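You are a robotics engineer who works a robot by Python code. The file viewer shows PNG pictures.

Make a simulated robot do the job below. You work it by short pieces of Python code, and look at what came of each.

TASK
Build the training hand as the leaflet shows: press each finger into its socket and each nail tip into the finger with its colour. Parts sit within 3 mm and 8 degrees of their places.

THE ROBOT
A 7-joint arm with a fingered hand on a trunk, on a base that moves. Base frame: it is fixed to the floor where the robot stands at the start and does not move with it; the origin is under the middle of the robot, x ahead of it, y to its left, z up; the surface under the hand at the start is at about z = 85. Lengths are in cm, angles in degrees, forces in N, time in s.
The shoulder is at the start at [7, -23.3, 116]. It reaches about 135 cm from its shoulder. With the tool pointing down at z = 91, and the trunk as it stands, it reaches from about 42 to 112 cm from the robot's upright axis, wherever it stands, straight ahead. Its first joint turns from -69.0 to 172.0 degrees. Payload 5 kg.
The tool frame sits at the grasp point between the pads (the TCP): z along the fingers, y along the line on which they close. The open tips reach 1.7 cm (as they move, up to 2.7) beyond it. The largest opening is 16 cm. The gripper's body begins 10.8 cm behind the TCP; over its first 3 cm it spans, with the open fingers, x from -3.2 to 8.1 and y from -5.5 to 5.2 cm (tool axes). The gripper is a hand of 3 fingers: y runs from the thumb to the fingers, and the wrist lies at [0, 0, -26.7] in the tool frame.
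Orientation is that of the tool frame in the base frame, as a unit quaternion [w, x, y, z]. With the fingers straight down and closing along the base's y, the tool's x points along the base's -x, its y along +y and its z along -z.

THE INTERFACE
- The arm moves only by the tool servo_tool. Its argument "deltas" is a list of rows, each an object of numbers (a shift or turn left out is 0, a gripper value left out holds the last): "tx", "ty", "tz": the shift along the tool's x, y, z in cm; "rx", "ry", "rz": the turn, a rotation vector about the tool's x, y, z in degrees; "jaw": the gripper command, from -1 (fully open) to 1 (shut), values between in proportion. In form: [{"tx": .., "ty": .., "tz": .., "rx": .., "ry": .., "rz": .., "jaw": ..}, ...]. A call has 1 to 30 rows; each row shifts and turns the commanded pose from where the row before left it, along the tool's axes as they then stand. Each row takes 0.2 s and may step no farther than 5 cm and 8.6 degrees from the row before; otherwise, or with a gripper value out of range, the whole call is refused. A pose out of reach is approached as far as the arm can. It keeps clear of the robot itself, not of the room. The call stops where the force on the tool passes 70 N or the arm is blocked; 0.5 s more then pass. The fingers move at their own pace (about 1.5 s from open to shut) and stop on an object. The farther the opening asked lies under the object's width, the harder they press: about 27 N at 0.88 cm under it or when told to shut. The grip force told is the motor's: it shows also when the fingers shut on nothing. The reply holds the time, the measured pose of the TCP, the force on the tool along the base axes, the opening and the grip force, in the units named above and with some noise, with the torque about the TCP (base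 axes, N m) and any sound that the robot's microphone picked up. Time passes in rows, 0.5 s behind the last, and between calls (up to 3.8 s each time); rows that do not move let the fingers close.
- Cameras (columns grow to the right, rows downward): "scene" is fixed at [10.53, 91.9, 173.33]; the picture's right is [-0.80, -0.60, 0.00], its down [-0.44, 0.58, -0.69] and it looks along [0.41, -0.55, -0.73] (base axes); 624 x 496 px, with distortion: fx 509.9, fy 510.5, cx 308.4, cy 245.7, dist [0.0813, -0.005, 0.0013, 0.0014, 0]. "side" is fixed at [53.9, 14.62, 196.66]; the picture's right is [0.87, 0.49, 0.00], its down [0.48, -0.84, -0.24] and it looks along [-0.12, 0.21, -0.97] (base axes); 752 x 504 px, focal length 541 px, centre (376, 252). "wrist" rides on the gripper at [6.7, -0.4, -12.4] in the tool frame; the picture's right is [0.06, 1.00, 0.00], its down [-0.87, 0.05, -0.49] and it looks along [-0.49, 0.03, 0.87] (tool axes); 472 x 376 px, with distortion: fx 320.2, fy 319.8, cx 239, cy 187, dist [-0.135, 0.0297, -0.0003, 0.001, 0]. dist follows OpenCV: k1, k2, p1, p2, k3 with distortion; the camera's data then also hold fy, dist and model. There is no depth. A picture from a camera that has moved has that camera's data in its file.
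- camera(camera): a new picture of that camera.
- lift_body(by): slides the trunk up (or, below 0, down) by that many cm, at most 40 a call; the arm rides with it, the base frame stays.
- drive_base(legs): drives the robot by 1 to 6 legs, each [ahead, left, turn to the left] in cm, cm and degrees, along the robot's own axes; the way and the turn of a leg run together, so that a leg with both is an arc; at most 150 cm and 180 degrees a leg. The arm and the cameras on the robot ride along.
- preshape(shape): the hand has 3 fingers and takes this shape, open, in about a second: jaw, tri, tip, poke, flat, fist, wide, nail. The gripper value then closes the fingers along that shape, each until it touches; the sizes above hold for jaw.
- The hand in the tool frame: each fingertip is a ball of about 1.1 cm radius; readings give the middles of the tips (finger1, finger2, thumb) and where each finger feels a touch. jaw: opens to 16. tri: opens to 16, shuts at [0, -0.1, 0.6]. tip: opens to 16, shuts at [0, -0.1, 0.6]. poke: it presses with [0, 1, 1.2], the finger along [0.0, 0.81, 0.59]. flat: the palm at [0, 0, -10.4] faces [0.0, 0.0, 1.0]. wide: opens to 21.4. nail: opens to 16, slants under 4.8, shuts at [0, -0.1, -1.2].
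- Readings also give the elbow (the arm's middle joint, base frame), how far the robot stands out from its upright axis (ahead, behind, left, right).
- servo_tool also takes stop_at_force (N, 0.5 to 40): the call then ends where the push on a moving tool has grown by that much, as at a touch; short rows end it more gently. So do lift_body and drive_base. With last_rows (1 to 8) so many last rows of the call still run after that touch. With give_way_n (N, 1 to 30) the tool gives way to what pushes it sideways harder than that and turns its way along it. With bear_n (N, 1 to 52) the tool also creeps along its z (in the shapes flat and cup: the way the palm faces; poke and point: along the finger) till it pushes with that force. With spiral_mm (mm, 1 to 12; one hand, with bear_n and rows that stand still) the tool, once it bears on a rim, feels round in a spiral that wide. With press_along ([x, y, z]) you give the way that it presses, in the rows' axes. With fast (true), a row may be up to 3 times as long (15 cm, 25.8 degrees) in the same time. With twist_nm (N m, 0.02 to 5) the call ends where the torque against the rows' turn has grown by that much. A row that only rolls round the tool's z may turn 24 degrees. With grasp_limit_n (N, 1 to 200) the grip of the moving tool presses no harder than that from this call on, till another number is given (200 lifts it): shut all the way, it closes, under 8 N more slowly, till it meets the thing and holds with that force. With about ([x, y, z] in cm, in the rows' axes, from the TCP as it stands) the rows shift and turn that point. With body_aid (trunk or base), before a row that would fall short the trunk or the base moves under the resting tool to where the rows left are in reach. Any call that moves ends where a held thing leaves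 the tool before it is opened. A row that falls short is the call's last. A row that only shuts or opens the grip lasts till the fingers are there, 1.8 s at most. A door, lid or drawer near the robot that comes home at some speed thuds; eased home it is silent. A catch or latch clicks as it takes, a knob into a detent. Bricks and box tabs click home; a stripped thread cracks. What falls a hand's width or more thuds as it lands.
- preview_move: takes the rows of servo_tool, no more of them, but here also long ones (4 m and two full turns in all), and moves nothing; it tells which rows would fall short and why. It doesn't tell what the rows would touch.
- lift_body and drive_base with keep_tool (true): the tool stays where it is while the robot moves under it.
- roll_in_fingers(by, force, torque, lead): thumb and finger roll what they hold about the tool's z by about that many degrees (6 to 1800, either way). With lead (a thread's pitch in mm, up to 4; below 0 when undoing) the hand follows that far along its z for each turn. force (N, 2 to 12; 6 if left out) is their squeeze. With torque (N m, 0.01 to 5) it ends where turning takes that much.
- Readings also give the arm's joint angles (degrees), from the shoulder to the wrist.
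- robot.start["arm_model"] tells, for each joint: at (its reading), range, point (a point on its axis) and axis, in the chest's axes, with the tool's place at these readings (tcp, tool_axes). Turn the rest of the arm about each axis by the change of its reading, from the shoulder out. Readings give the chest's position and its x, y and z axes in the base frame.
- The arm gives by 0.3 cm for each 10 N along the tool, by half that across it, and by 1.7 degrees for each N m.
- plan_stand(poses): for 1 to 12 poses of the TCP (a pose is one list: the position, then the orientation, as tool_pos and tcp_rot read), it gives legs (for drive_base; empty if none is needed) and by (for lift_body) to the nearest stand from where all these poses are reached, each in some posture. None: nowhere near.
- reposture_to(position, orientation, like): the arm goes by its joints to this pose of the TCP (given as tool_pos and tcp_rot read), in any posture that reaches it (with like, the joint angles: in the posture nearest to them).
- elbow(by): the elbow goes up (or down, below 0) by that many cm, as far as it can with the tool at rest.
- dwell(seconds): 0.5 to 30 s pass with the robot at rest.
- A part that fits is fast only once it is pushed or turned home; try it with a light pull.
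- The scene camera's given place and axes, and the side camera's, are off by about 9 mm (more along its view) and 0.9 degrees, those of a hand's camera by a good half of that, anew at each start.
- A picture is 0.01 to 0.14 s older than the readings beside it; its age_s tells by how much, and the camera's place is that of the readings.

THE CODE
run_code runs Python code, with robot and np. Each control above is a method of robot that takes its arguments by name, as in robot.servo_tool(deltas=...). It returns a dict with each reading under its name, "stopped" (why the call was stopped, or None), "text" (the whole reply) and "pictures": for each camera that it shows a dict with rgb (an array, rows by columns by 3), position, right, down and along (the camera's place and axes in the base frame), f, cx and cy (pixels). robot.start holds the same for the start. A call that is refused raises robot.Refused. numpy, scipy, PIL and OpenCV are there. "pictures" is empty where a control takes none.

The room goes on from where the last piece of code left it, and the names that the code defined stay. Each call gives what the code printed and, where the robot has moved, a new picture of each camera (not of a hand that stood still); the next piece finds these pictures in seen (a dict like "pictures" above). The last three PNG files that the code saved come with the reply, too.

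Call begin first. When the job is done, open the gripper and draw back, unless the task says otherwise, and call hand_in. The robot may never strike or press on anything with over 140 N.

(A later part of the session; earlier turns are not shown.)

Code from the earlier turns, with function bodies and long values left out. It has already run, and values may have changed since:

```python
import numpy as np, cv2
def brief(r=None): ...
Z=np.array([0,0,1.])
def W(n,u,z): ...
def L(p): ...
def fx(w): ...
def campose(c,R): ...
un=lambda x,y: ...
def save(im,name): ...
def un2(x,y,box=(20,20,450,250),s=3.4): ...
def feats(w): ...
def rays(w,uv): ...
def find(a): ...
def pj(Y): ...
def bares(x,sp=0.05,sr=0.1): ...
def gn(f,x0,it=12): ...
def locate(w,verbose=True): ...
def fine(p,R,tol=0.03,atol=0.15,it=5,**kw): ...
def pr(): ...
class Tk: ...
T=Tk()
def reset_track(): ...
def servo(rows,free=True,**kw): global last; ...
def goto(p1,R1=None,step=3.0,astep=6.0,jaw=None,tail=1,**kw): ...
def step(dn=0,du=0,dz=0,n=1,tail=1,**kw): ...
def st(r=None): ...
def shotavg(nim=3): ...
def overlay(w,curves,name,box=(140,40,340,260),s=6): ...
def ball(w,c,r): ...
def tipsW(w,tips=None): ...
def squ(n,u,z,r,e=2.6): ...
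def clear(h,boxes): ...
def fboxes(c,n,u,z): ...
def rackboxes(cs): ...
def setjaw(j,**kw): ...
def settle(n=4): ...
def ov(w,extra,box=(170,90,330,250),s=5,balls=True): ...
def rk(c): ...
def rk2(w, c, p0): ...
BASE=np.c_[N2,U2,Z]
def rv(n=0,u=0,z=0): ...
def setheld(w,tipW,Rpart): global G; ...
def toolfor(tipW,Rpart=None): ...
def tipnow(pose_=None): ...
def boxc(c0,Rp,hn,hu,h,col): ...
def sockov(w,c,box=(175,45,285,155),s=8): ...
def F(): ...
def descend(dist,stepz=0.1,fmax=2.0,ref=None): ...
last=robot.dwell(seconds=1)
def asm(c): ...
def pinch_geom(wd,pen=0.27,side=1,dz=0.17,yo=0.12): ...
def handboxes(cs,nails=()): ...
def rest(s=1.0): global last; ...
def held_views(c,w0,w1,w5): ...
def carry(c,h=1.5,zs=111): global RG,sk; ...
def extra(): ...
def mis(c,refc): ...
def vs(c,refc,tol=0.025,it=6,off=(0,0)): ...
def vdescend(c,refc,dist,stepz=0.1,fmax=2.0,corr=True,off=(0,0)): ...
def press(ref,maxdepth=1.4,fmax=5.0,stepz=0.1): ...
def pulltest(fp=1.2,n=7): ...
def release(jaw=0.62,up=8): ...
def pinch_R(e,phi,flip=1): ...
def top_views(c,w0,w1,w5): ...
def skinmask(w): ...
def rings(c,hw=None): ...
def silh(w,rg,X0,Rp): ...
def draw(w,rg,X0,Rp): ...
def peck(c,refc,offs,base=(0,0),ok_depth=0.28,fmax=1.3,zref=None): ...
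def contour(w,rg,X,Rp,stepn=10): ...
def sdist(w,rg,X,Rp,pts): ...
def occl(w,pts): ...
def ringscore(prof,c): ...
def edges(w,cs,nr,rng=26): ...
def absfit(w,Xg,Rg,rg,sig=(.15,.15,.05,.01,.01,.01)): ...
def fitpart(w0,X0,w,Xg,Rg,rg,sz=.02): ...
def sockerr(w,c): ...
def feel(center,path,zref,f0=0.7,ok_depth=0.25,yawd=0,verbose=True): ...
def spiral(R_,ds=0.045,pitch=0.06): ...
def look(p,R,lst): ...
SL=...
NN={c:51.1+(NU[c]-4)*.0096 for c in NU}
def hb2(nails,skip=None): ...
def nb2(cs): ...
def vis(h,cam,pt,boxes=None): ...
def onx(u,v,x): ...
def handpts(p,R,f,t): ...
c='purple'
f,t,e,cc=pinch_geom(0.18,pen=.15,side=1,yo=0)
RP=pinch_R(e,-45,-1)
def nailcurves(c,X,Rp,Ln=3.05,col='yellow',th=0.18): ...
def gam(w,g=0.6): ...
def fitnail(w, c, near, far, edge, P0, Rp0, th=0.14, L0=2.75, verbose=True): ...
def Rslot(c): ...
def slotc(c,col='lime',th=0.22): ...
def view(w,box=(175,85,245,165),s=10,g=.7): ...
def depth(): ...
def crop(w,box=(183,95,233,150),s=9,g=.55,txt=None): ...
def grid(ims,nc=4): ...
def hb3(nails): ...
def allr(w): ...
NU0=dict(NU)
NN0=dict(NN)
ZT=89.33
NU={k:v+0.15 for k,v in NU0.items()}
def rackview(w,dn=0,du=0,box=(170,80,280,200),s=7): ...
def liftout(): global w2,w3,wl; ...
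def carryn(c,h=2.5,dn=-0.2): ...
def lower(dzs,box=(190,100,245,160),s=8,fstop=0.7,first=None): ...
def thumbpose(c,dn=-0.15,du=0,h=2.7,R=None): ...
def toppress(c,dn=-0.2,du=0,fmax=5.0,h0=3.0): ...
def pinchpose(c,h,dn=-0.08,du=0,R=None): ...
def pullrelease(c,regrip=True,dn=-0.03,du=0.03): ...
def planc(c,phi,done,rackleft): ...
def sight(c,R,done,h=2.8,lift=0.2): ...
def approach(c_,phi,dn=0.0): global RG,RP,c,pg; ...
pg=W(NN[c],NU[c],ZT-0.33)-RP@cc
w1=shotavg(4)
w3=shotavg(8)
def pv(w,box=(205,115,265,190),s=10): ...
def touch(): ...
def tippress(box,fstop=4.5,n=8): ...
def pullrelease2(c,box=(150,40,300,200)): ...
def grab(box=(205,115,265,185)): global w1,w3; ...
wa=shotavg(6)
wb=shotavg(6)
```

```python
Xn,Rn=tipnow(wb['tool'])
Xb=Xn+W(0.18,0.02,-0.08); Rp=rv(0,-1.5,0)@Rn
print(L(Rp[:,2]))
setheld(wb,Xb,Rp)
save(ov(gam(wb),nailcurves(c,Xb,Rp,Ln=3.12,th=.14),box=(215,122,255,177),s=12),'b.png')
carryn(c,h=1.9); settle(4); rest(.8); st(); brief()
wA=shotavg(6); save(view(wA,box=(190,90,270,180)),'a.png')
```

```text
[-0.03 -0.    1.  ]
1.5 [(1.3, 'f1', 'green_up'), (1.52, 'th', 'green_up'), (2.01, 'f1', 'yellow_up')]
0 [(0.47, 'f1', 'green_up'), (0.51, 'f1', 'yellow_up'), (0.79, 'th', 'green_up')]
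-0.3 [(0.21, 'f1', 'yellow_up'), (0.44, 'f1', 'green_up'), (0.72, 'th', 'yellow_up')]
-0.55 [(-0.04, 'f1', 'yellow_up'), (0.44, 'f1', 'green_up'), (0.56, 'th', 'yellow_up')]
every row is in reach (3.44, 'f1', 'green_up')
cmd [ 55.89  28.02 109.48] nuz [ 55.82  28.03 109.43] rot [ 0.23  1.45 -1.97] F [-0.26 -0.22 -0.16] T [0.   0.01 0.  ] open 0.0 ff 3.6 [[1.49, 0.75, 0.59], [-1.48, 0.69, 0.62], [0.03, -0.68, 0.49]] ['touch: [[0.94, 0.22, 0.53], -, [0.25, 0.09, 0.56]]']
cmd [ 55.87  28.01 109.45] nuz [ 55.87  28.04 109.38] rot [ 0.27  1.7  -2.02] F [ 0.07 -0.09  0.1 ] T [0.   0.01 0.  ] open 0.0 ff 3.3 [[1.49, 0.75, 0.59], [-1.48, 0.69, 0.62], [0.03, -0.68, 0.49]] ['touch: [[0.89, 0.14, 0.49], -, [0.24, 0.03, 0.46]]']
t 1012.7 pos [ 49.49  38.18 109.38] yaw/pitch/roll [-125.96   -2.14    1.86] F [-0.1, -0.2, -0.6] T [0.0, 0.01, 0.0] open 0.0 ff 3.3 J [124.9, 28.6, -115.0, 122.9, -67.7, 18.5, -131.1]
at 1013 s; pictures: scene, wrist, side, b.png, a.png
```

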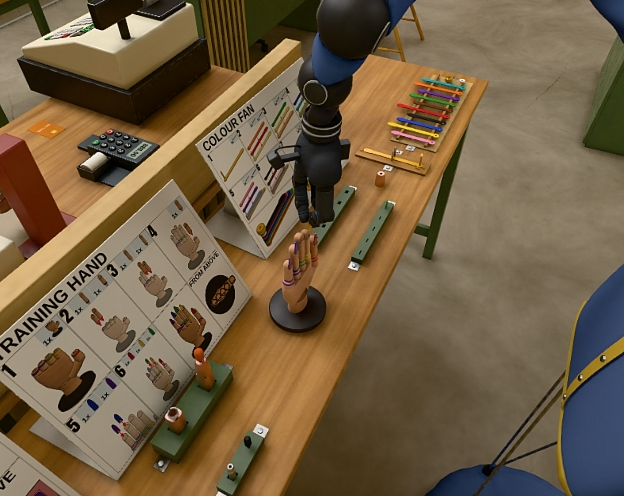

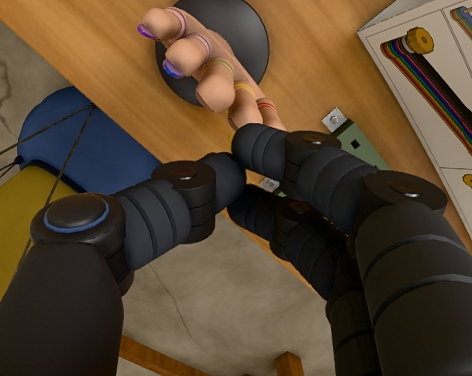

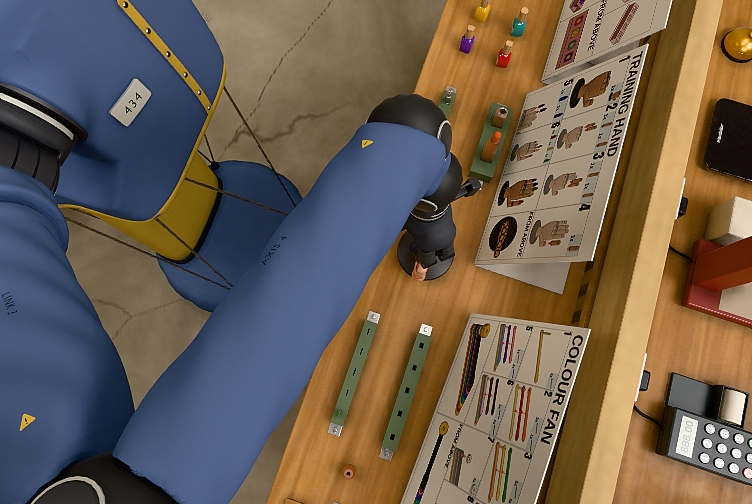

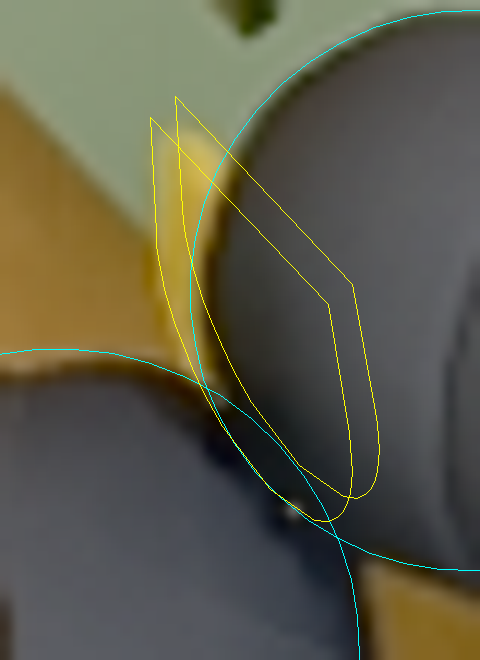

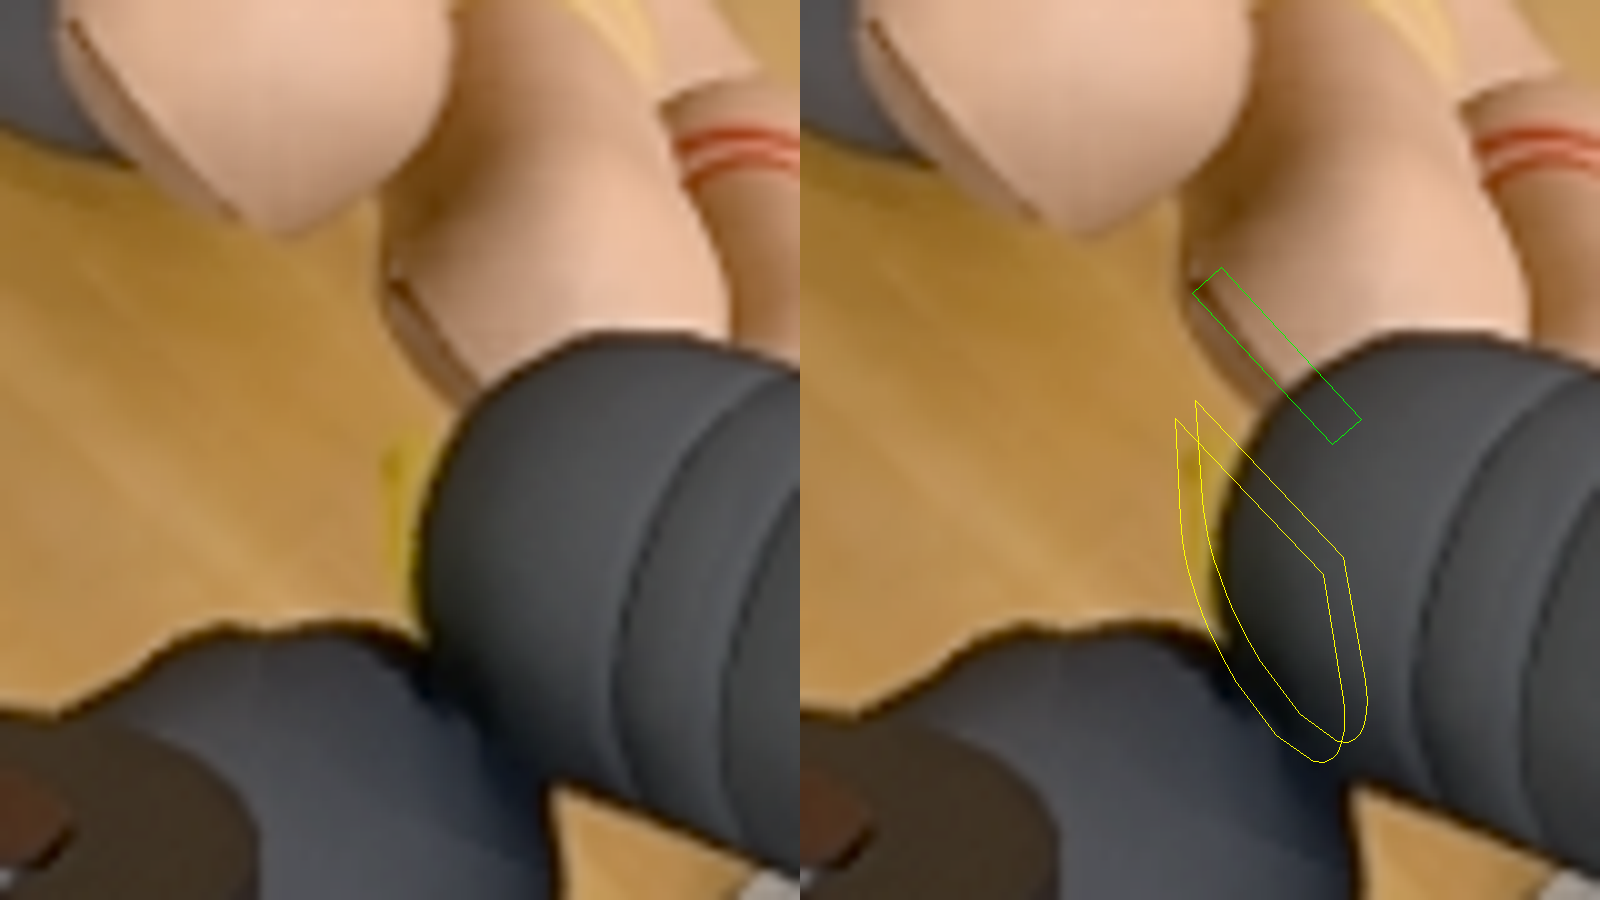

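```python
goto(*toolfor(W(*SL[c])+W(-0.17,0.03,1.0),Rslot(c)),step=0.3,stop_at_force=2,tail=3); print(F())
goto(*toolfor(W(*SL[c])+W(-0.05,0.03,0.45),Rslot(c)),step=0.2,stop_at_force=2); rest(.7); st(); wC=shotavg(8)
save(view(wC,box=(205,105,255,165),s=15),'b.png')
```

```text
[0.13 0.18 0.05]
cmd [ 56.04  28.06 108.04] nuz [ 56.    28.16 108.14] rot [ 0.27  1.7  -2.02] F [-0.18  0.43 -0.03] T [-0.01  0.   -0.06] open 0.0 ff 3.9 [[1.49, 0.75, 0.59], [-1.48, 0.69, 0.62], [0.03, -0.68, 0.49]] ['touch: [[0.92, 0.15, 0.52], -, [0.23, 0.03, 0.55]]']
at 1016 s; pictures: scene, wrist, side, b.png
```

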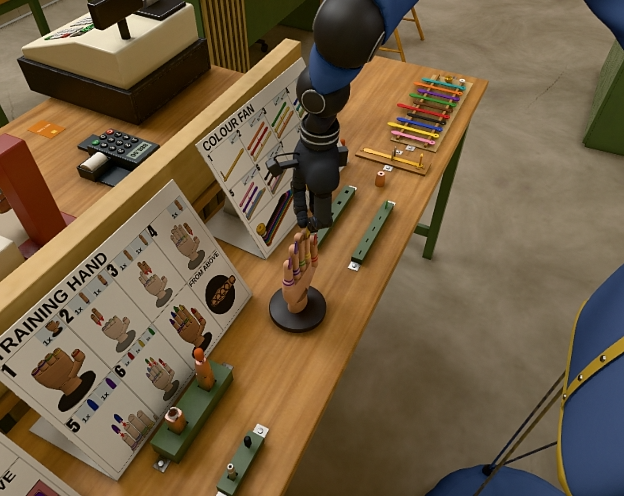

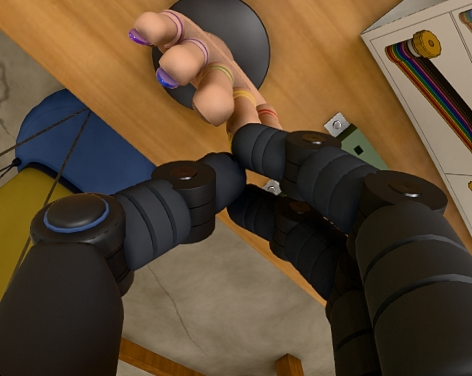

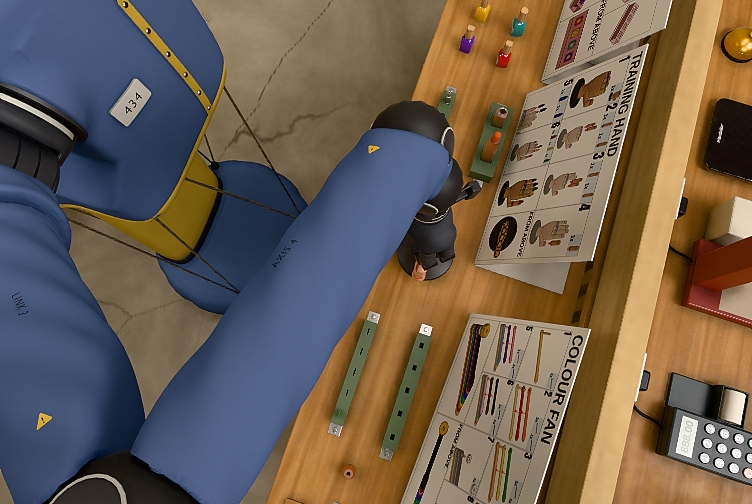

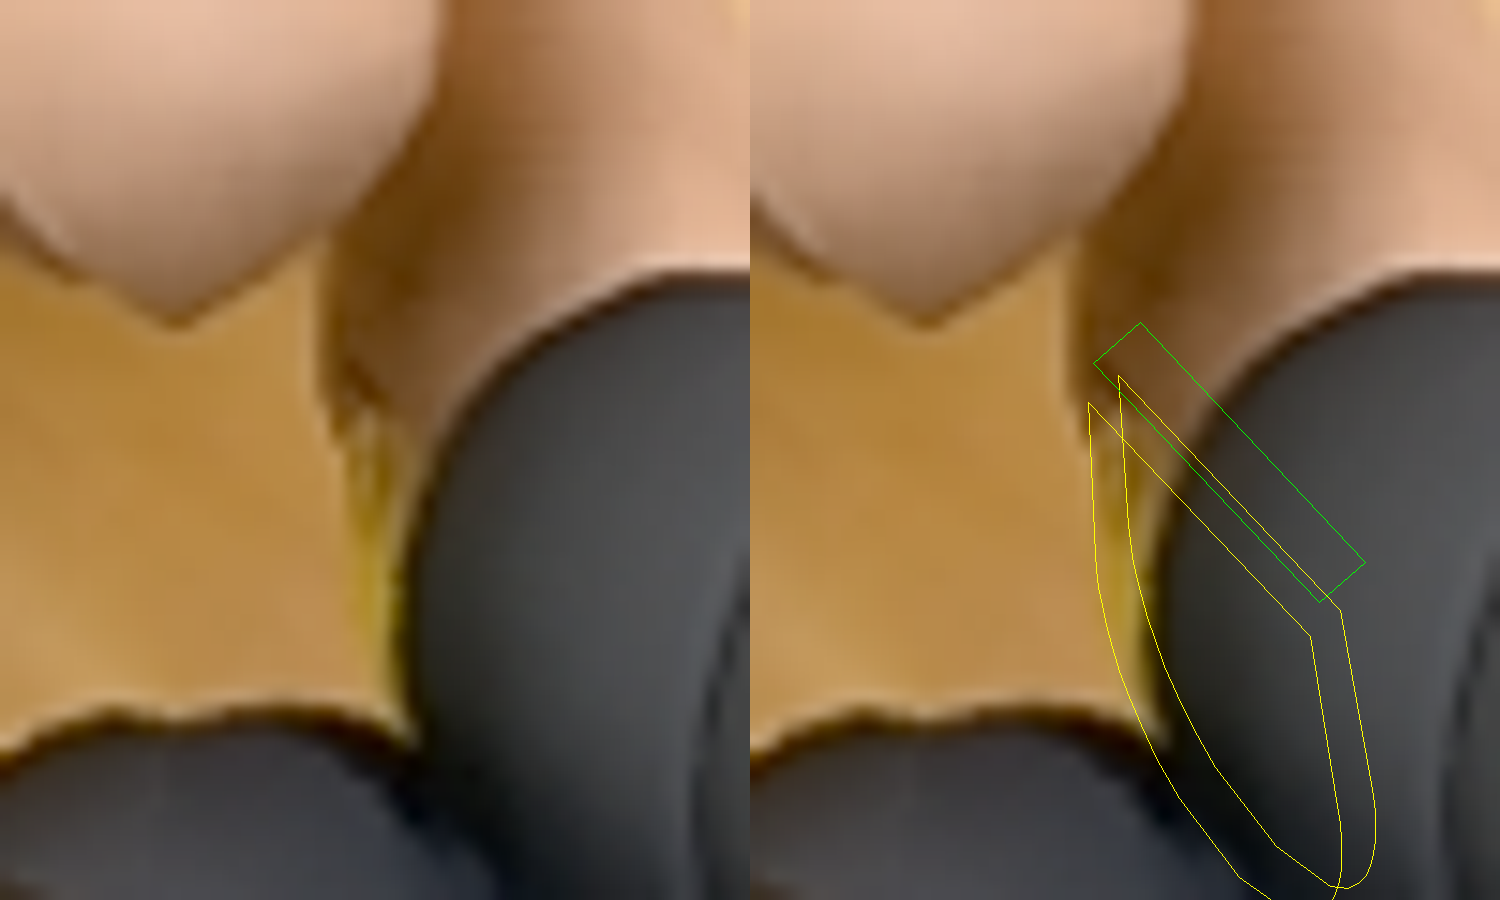

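```python
step(du=-0.03,dz=-0.15,tail=3,free=False)
w=lower((0.12,0.1,0.08,0.08,0.08,0.08,0.07),box=(210,115,250,160),s=11,first=wC)
```

```text
-0.19 [-0.24  0.12 -0.04] ['touch: [[0.89, 0.19, 0.53], -, [0.29, 0.06, 0.51]]'] []
-0.09 [-0.06  0.06  0.17] ['touch: [[0.84, 0.23, 0.5], -, [0.21, 0.09, 0.48]]'] []
-0.01 [0.23 0.06 0.29] ['touch: [[0.93, 0.16, 0.48], -, [0.2, 0.09, 0.55]]'] []
0.07 [-0.16  0.3   0.43] ['touch: [[0.89, 0.13, 0.48], -, [0.27, 0.14, 0.52]]'] []
0.15 [ 0.02 -0.24  0.1 ] ['touch: [[0.89, 0.19, 0.58], -, [0.21, 0.1, 0.44]]'] []
0.23 [0.38 0.03 0.33] ['touch: [[0.96, 0.21, 0.55], -, [0.2, 0.12, 0.57]]'] []
0.30 [-0.31 -0.41  2.83] ['touch: [[1.15, 0.31, 1.15], -, [0.34, 0.12, 0.65]]'] []
at 1025 s; pictures: scene, wrist, side, a.png
```

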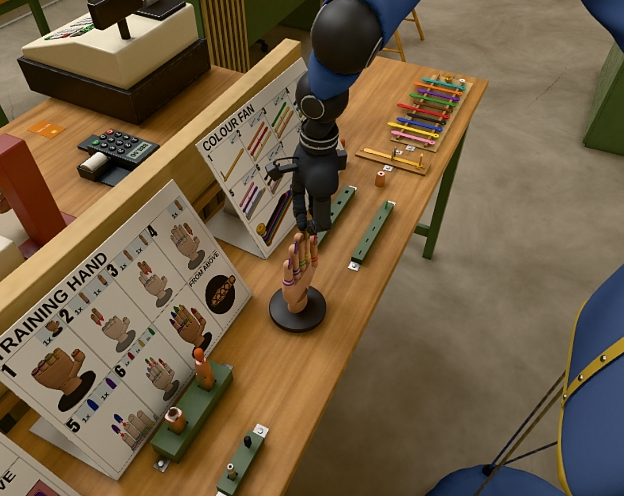

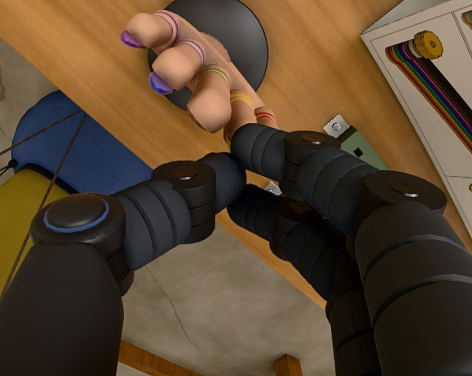

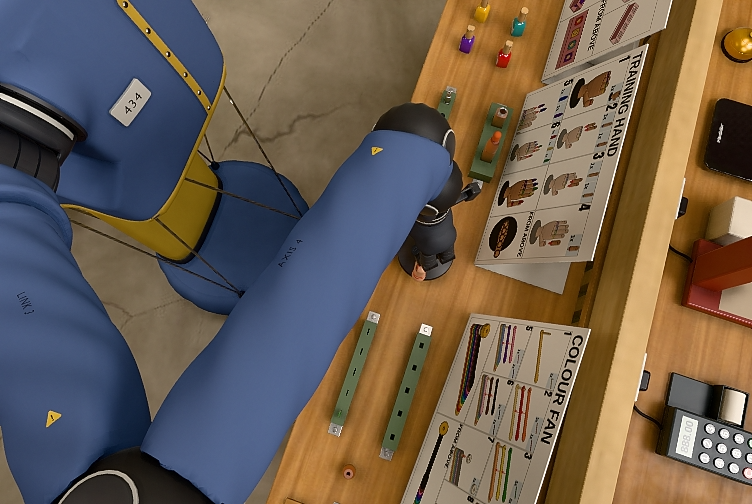

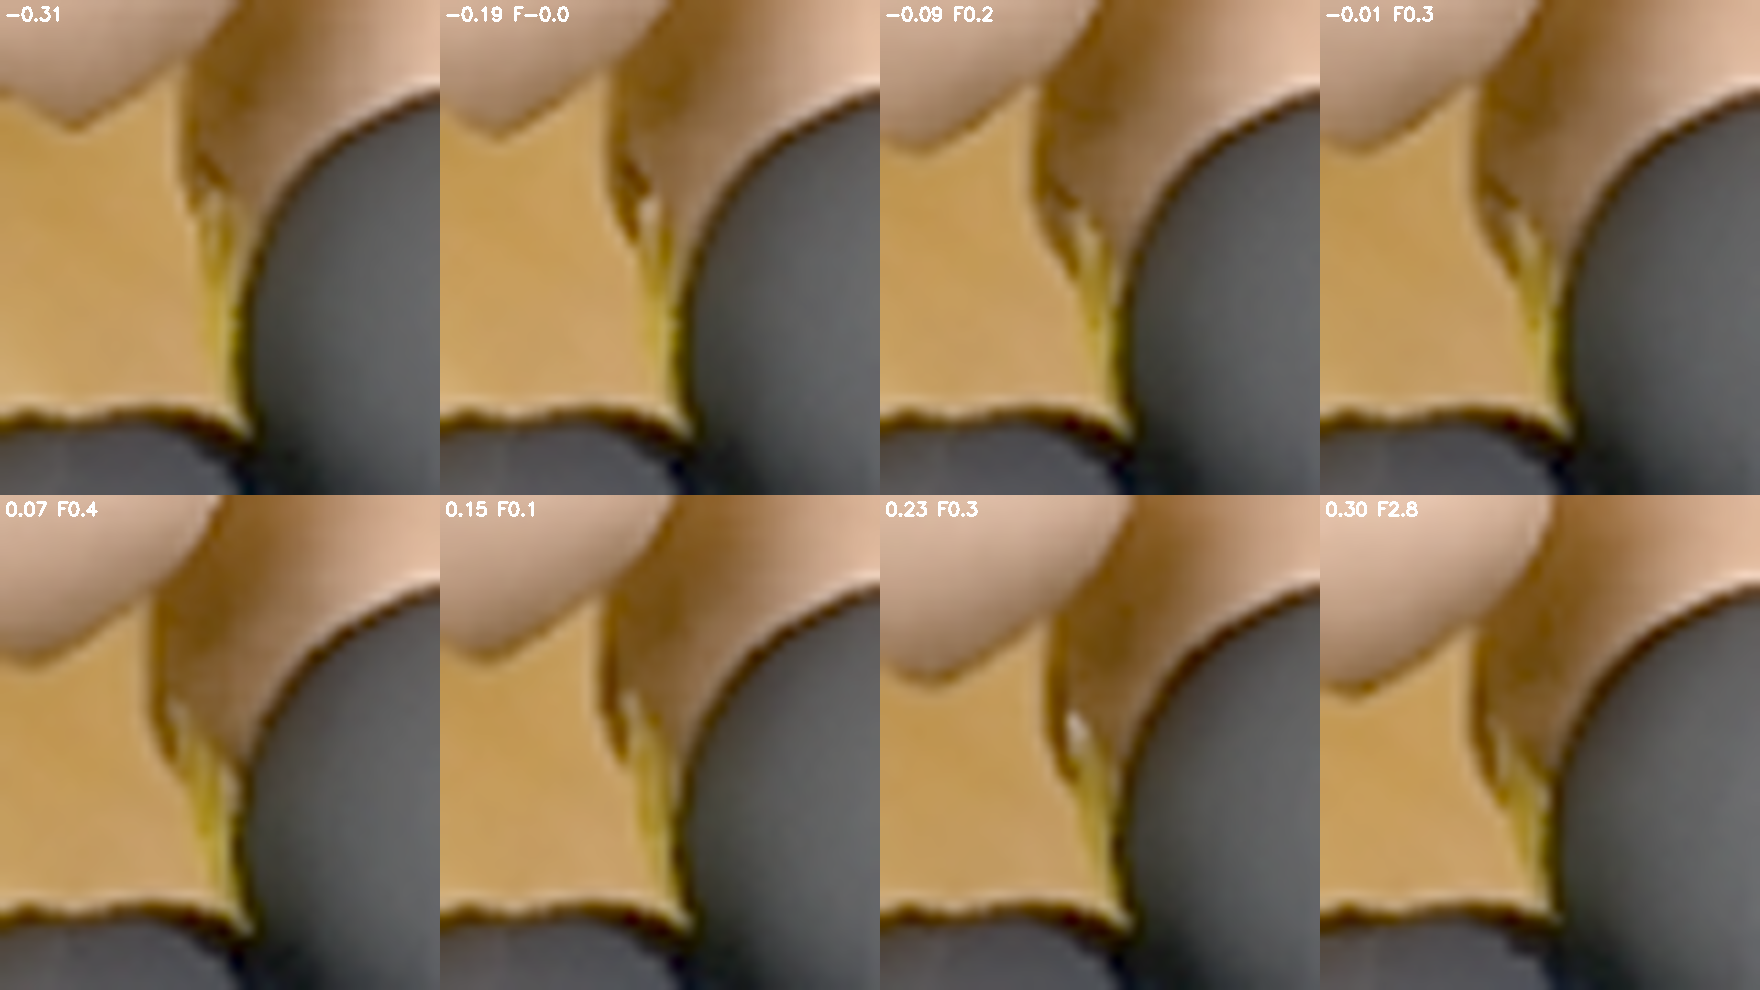

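```python
step(dz=0.06,tail=3,free=False)
ims=[crop(shotavg(6),box=(208,115,253,175),s=10,txt='start')]
for dn in (-0.17,-0.15,0.22):
    step(dn=dn,n=2,tail=5,free=False); print(F(),touch(),extra()); ims.append(crop(shotavg(8),box=(208,115,253,175),s=10,txt='%.2f'%dn))
save(grid(ims),'a.png'); st(); print(L(T.p+T.R@cc)-SL[c])
```

```text
[ 0.3  -0.13  0.85] ['touch: [[1.09, 0.31, 0.89], -, [0.28, 0.08, 0.56]]'] []
[0.03 0.75 0.78] ['touch: [[1.06, 0.33, 0.94], -, [0.32, 0.12, 0.51]]'] []
[-0.9   0.07  1.37] ['touch: [[1.2, 0.26, 0.97], -, [0.3, -0.01, 0.54]]'] []
cmd [ 55.94  28.03 107.34] nuz [ 56.08  28.1  107.44] rot [-0.06  1.6  -2.04] F [-0.9   0.07  1.37] T [-0.03 -0.06  0.01] open 0.0 ff 3.6 [[1.51, 0.69, 0.56], [-1.48, 0.69, 0.62], [0.03, -0.68, 0.49]] ['touch: [[1.2, 0.26, 0.97], -, [0.3, -0.01, 0.54]]']
[-0.25  0.01  2.64]
at 1030 s; pictures: scene, wrist, side, a.png
```

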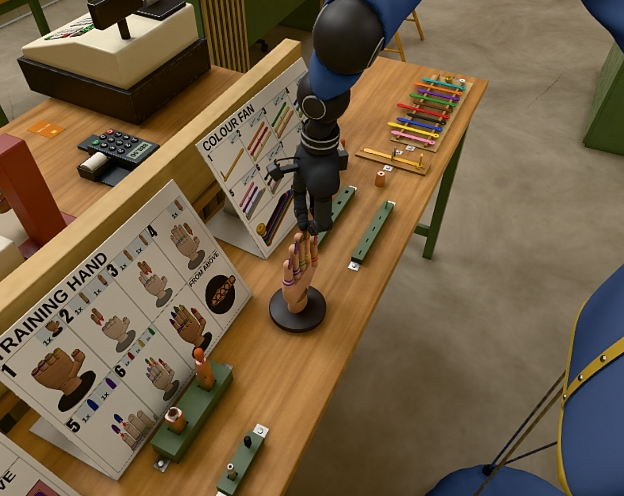

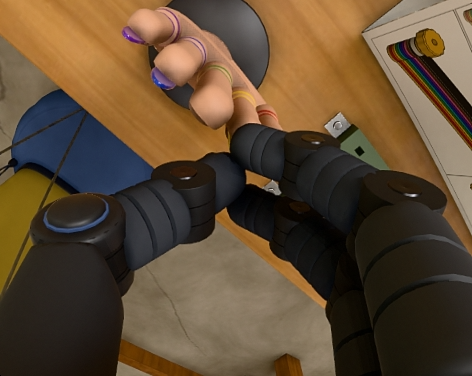

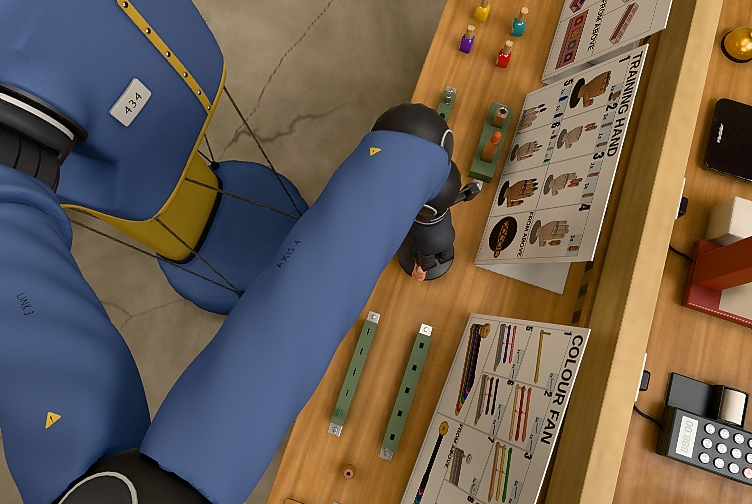

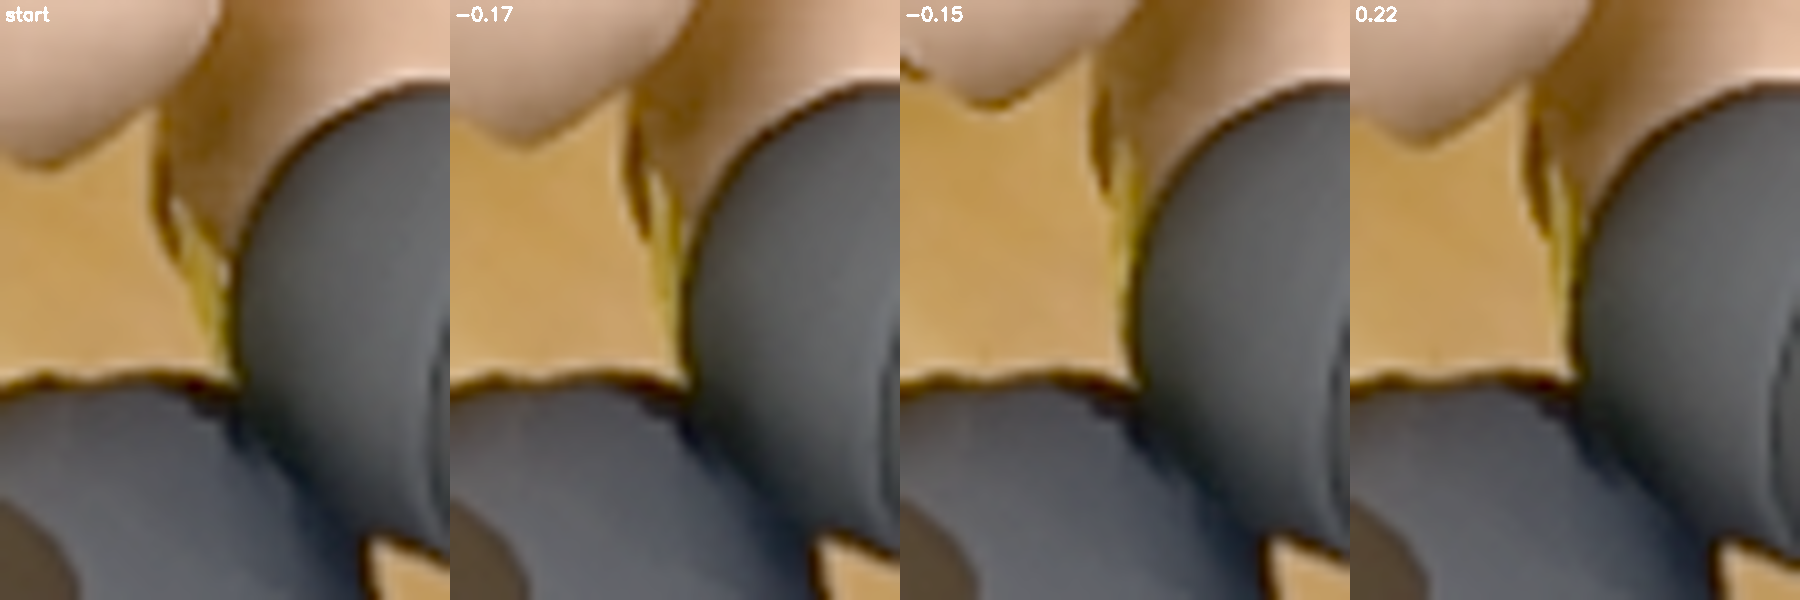

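```python
step(dz=0.06,tail=2,free=False); print(F())
servo([{'jaw':0.93},{'tz':-0.12},{'tz':-0.12},{},{},{}],free=False); print(F(),extra())
rest(.6); wr2=shotavg(6); st()
def pv(w,box=(205,115,265,190),s=10):
    p_,R_=w['tool']; P0=p_+R_@cc; h=P0[2]-SL[c][2]
    return ov(gam(w,.55),nailcurves(c,P0-h*Z,Rslot(c),Ln=2.74,th=0.14),box=box,s=s,balls=True)
save(np.hstack([crop(wr2,box=(205,115,265,190),s=10),pv(wr2)]),'b.png'); print(L(T.p+T.R@cc)-SL[c])
```

```text
[-0.64  0.35  1.26]
[ 0.04 -0.21 -0.44] []
cmd [ 55.93  28.03 107.64] nuz [ 55.95  28.1  107.58] rot [-0.06  1.6  -2.04] F [-0.33  0.29  0.13] T [-0.01 -0.01  0.  ] open 0.58 ff 0.0 [[1.54, 1.38, 0.63], [-1.49, 1.28, 0.61], [0.01, -1.5, 0.44]] []
[-0.27  0.02  2.94]
at 1034 s; pictures: scene, wrist, side, b.png
```

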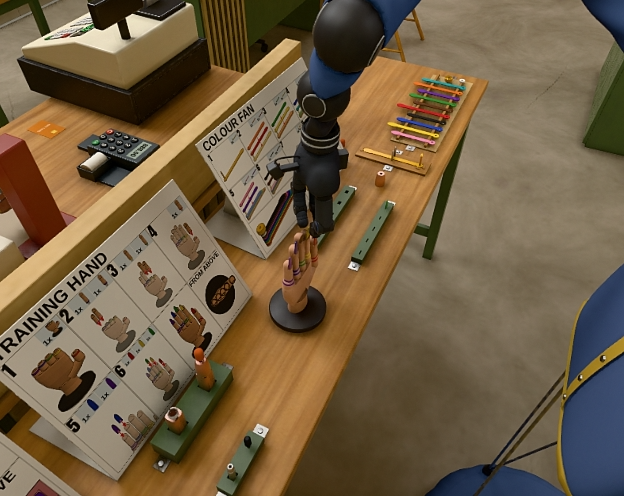

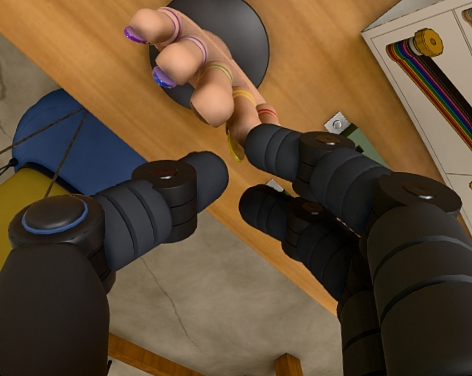

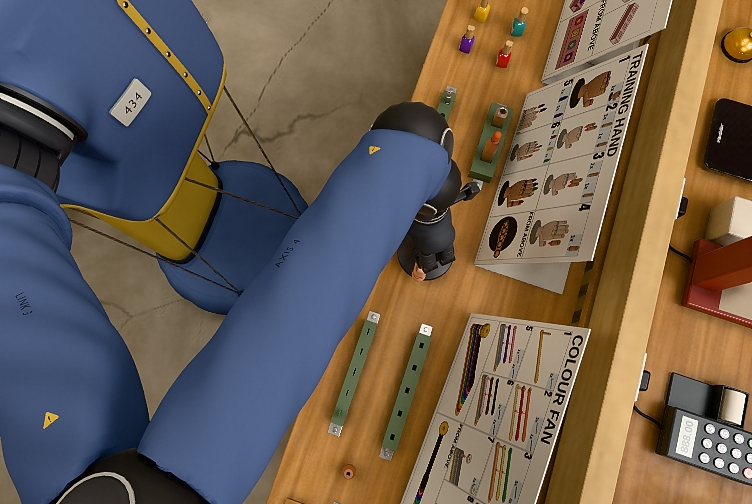

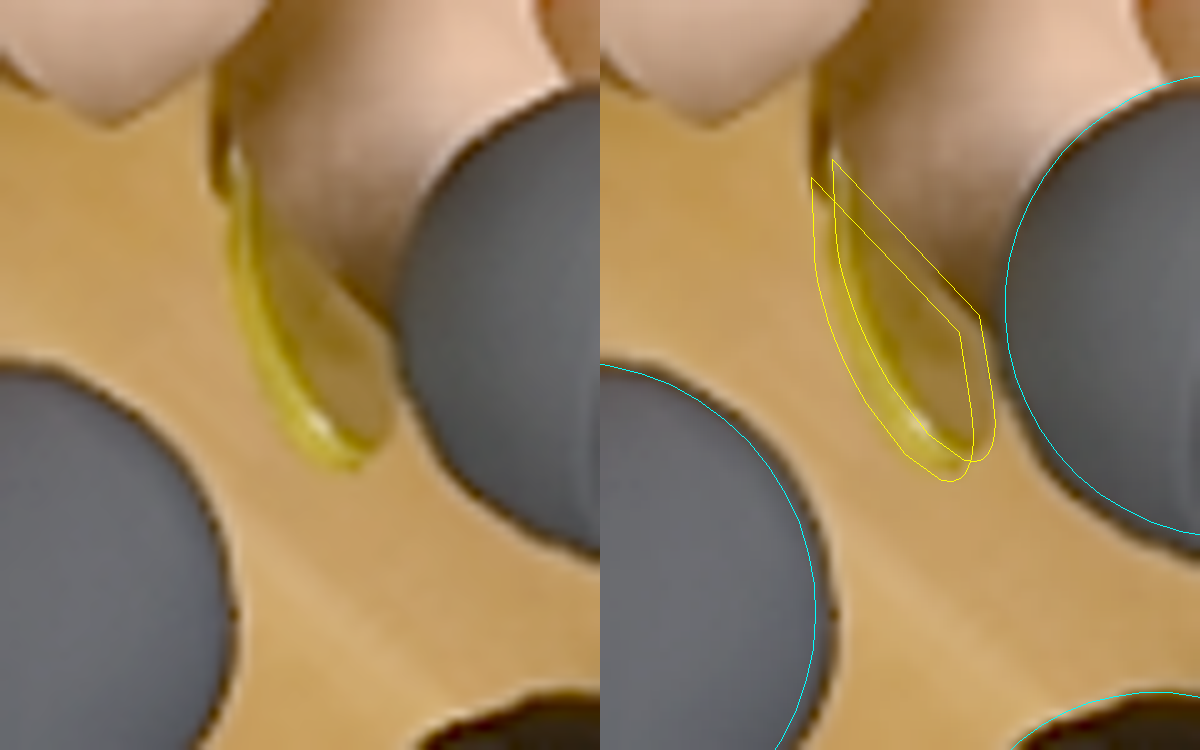

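```python
step(dn=0.1,du=0.02,tail=3)
print(tippress((208,112,263,182))); st()
```

```text
4 [-0.07 -0.35  0.09] [-0.15  0.35 -0.16] [] ['touch: [[0.94, 0.18, 0.58], -, [0.17, -0.01, 0.53]]'] [[1.37, 0.73, 0.66], [-1.57, 0.76, 0.58], [0.04, -0.79, 0.46]]
9 [-0.26  0.05  0.26] [ 0.15  0.06 -0.18] [] ['touch: [[0.87, 0.16, 0.54], -, [0.11, -0.01, 0.52]]'] [[1.54, 0.67, 0.54], [-1.49, 0.55, 0.5], [0.04, -0.7, 0.36]]
h 2.86 [ 0.11 -0.29 -0.06] ['touch: [[0.91, 0.25, 0.61], -, [0.09, -0.06, 0.51]]'] []
h 2.81 [ 0.17 -0.08  0.28] ['touch: [[0.85, 0.05, 0.6], -, [0.18, -0.05, 0.47]]'] []
h 2.77 [ 0.07 -0.    0.53] ['touch: [[0.88, 0.14, 0.62], -, [0.09, 0.06, 0.44]]'] []
h 2.72 [-0.17 -0.37  2.01] ['touch: [[0.87, 0.18, 0.59], -, [0.1, 0.03, 0.5]]'] ['heard: snap']
True
cmd [ 56.06  28.05 107.42] nuz [ 56.2   28.14 107.41] rot [-0.13  1.46 -2.04] F [-0.17 -0.37  2.01] T [-0.01 -0.04  0.01] open 0.0 ff 9.4 [[1.54, 0.7, 0.64], [-1.49, 0.55, 0.5], [0.02, -0.58, 0.39]] ['touch: [[0.87, 0.18, 0.59], -, [0.1, 0.03, 0.5]]', 'heard: snap']
at 1042 s; pictures: scene, wrist, side, b.png
```

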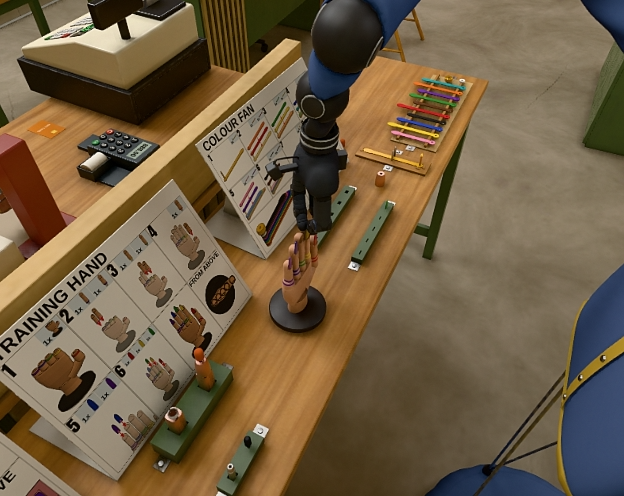

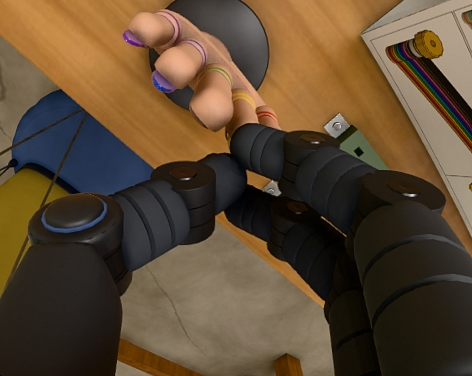

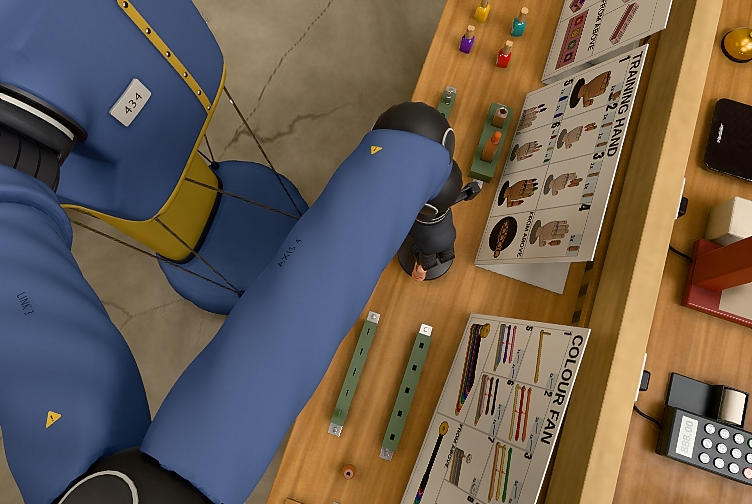

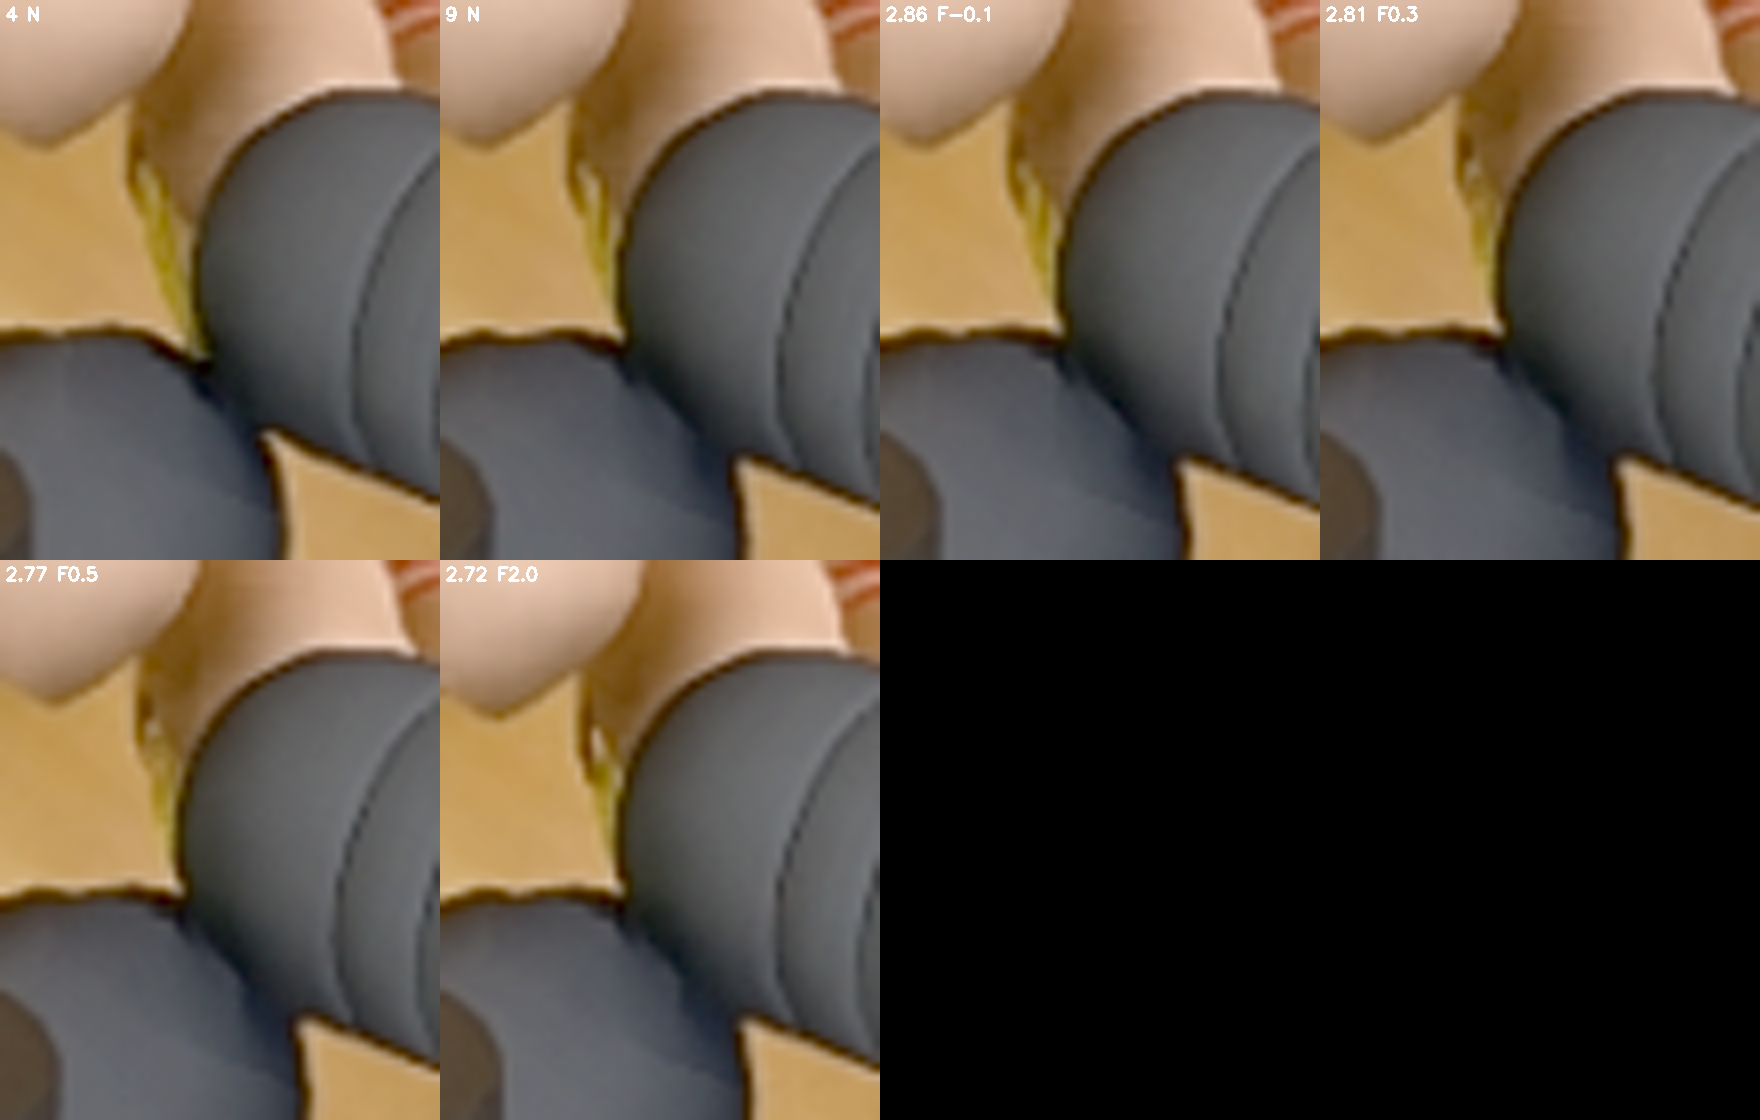

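```python
wq5=pullrelease2(c,box=(130,20,290,180))
```

```text
pull 0.07 [ 0.15 -0.72  1.84] []
pull 0.14 [ 0.17 -0.12 -0.1 ] []
pull 0.21 [-0.13 -0.61  0.11] []
pull 0.28 [ 0.55 -0.28 -0.16] []
pull 0.35 [ 0.82 -0.18  1.36] []
[ 0.33 -0.05  0.78] []
[ 0.38 -0.16  0.07]
cmd [ 56.02  28.09 111.32] nuz [ 56.02  28.17 111.45] rot [-0.06  1.6  -2.04] F [ 0.24 -0.05  0.17] T [-0.03  0.02  0.  ] open 0.39 ff 0.0 [[1.48, 1.25, 0.66], [-1.49, 1.34, 0.68], [0.04, -1.34, 0.51]] []
at 1056 s; pictures: scene, wrist, side, a.png
```

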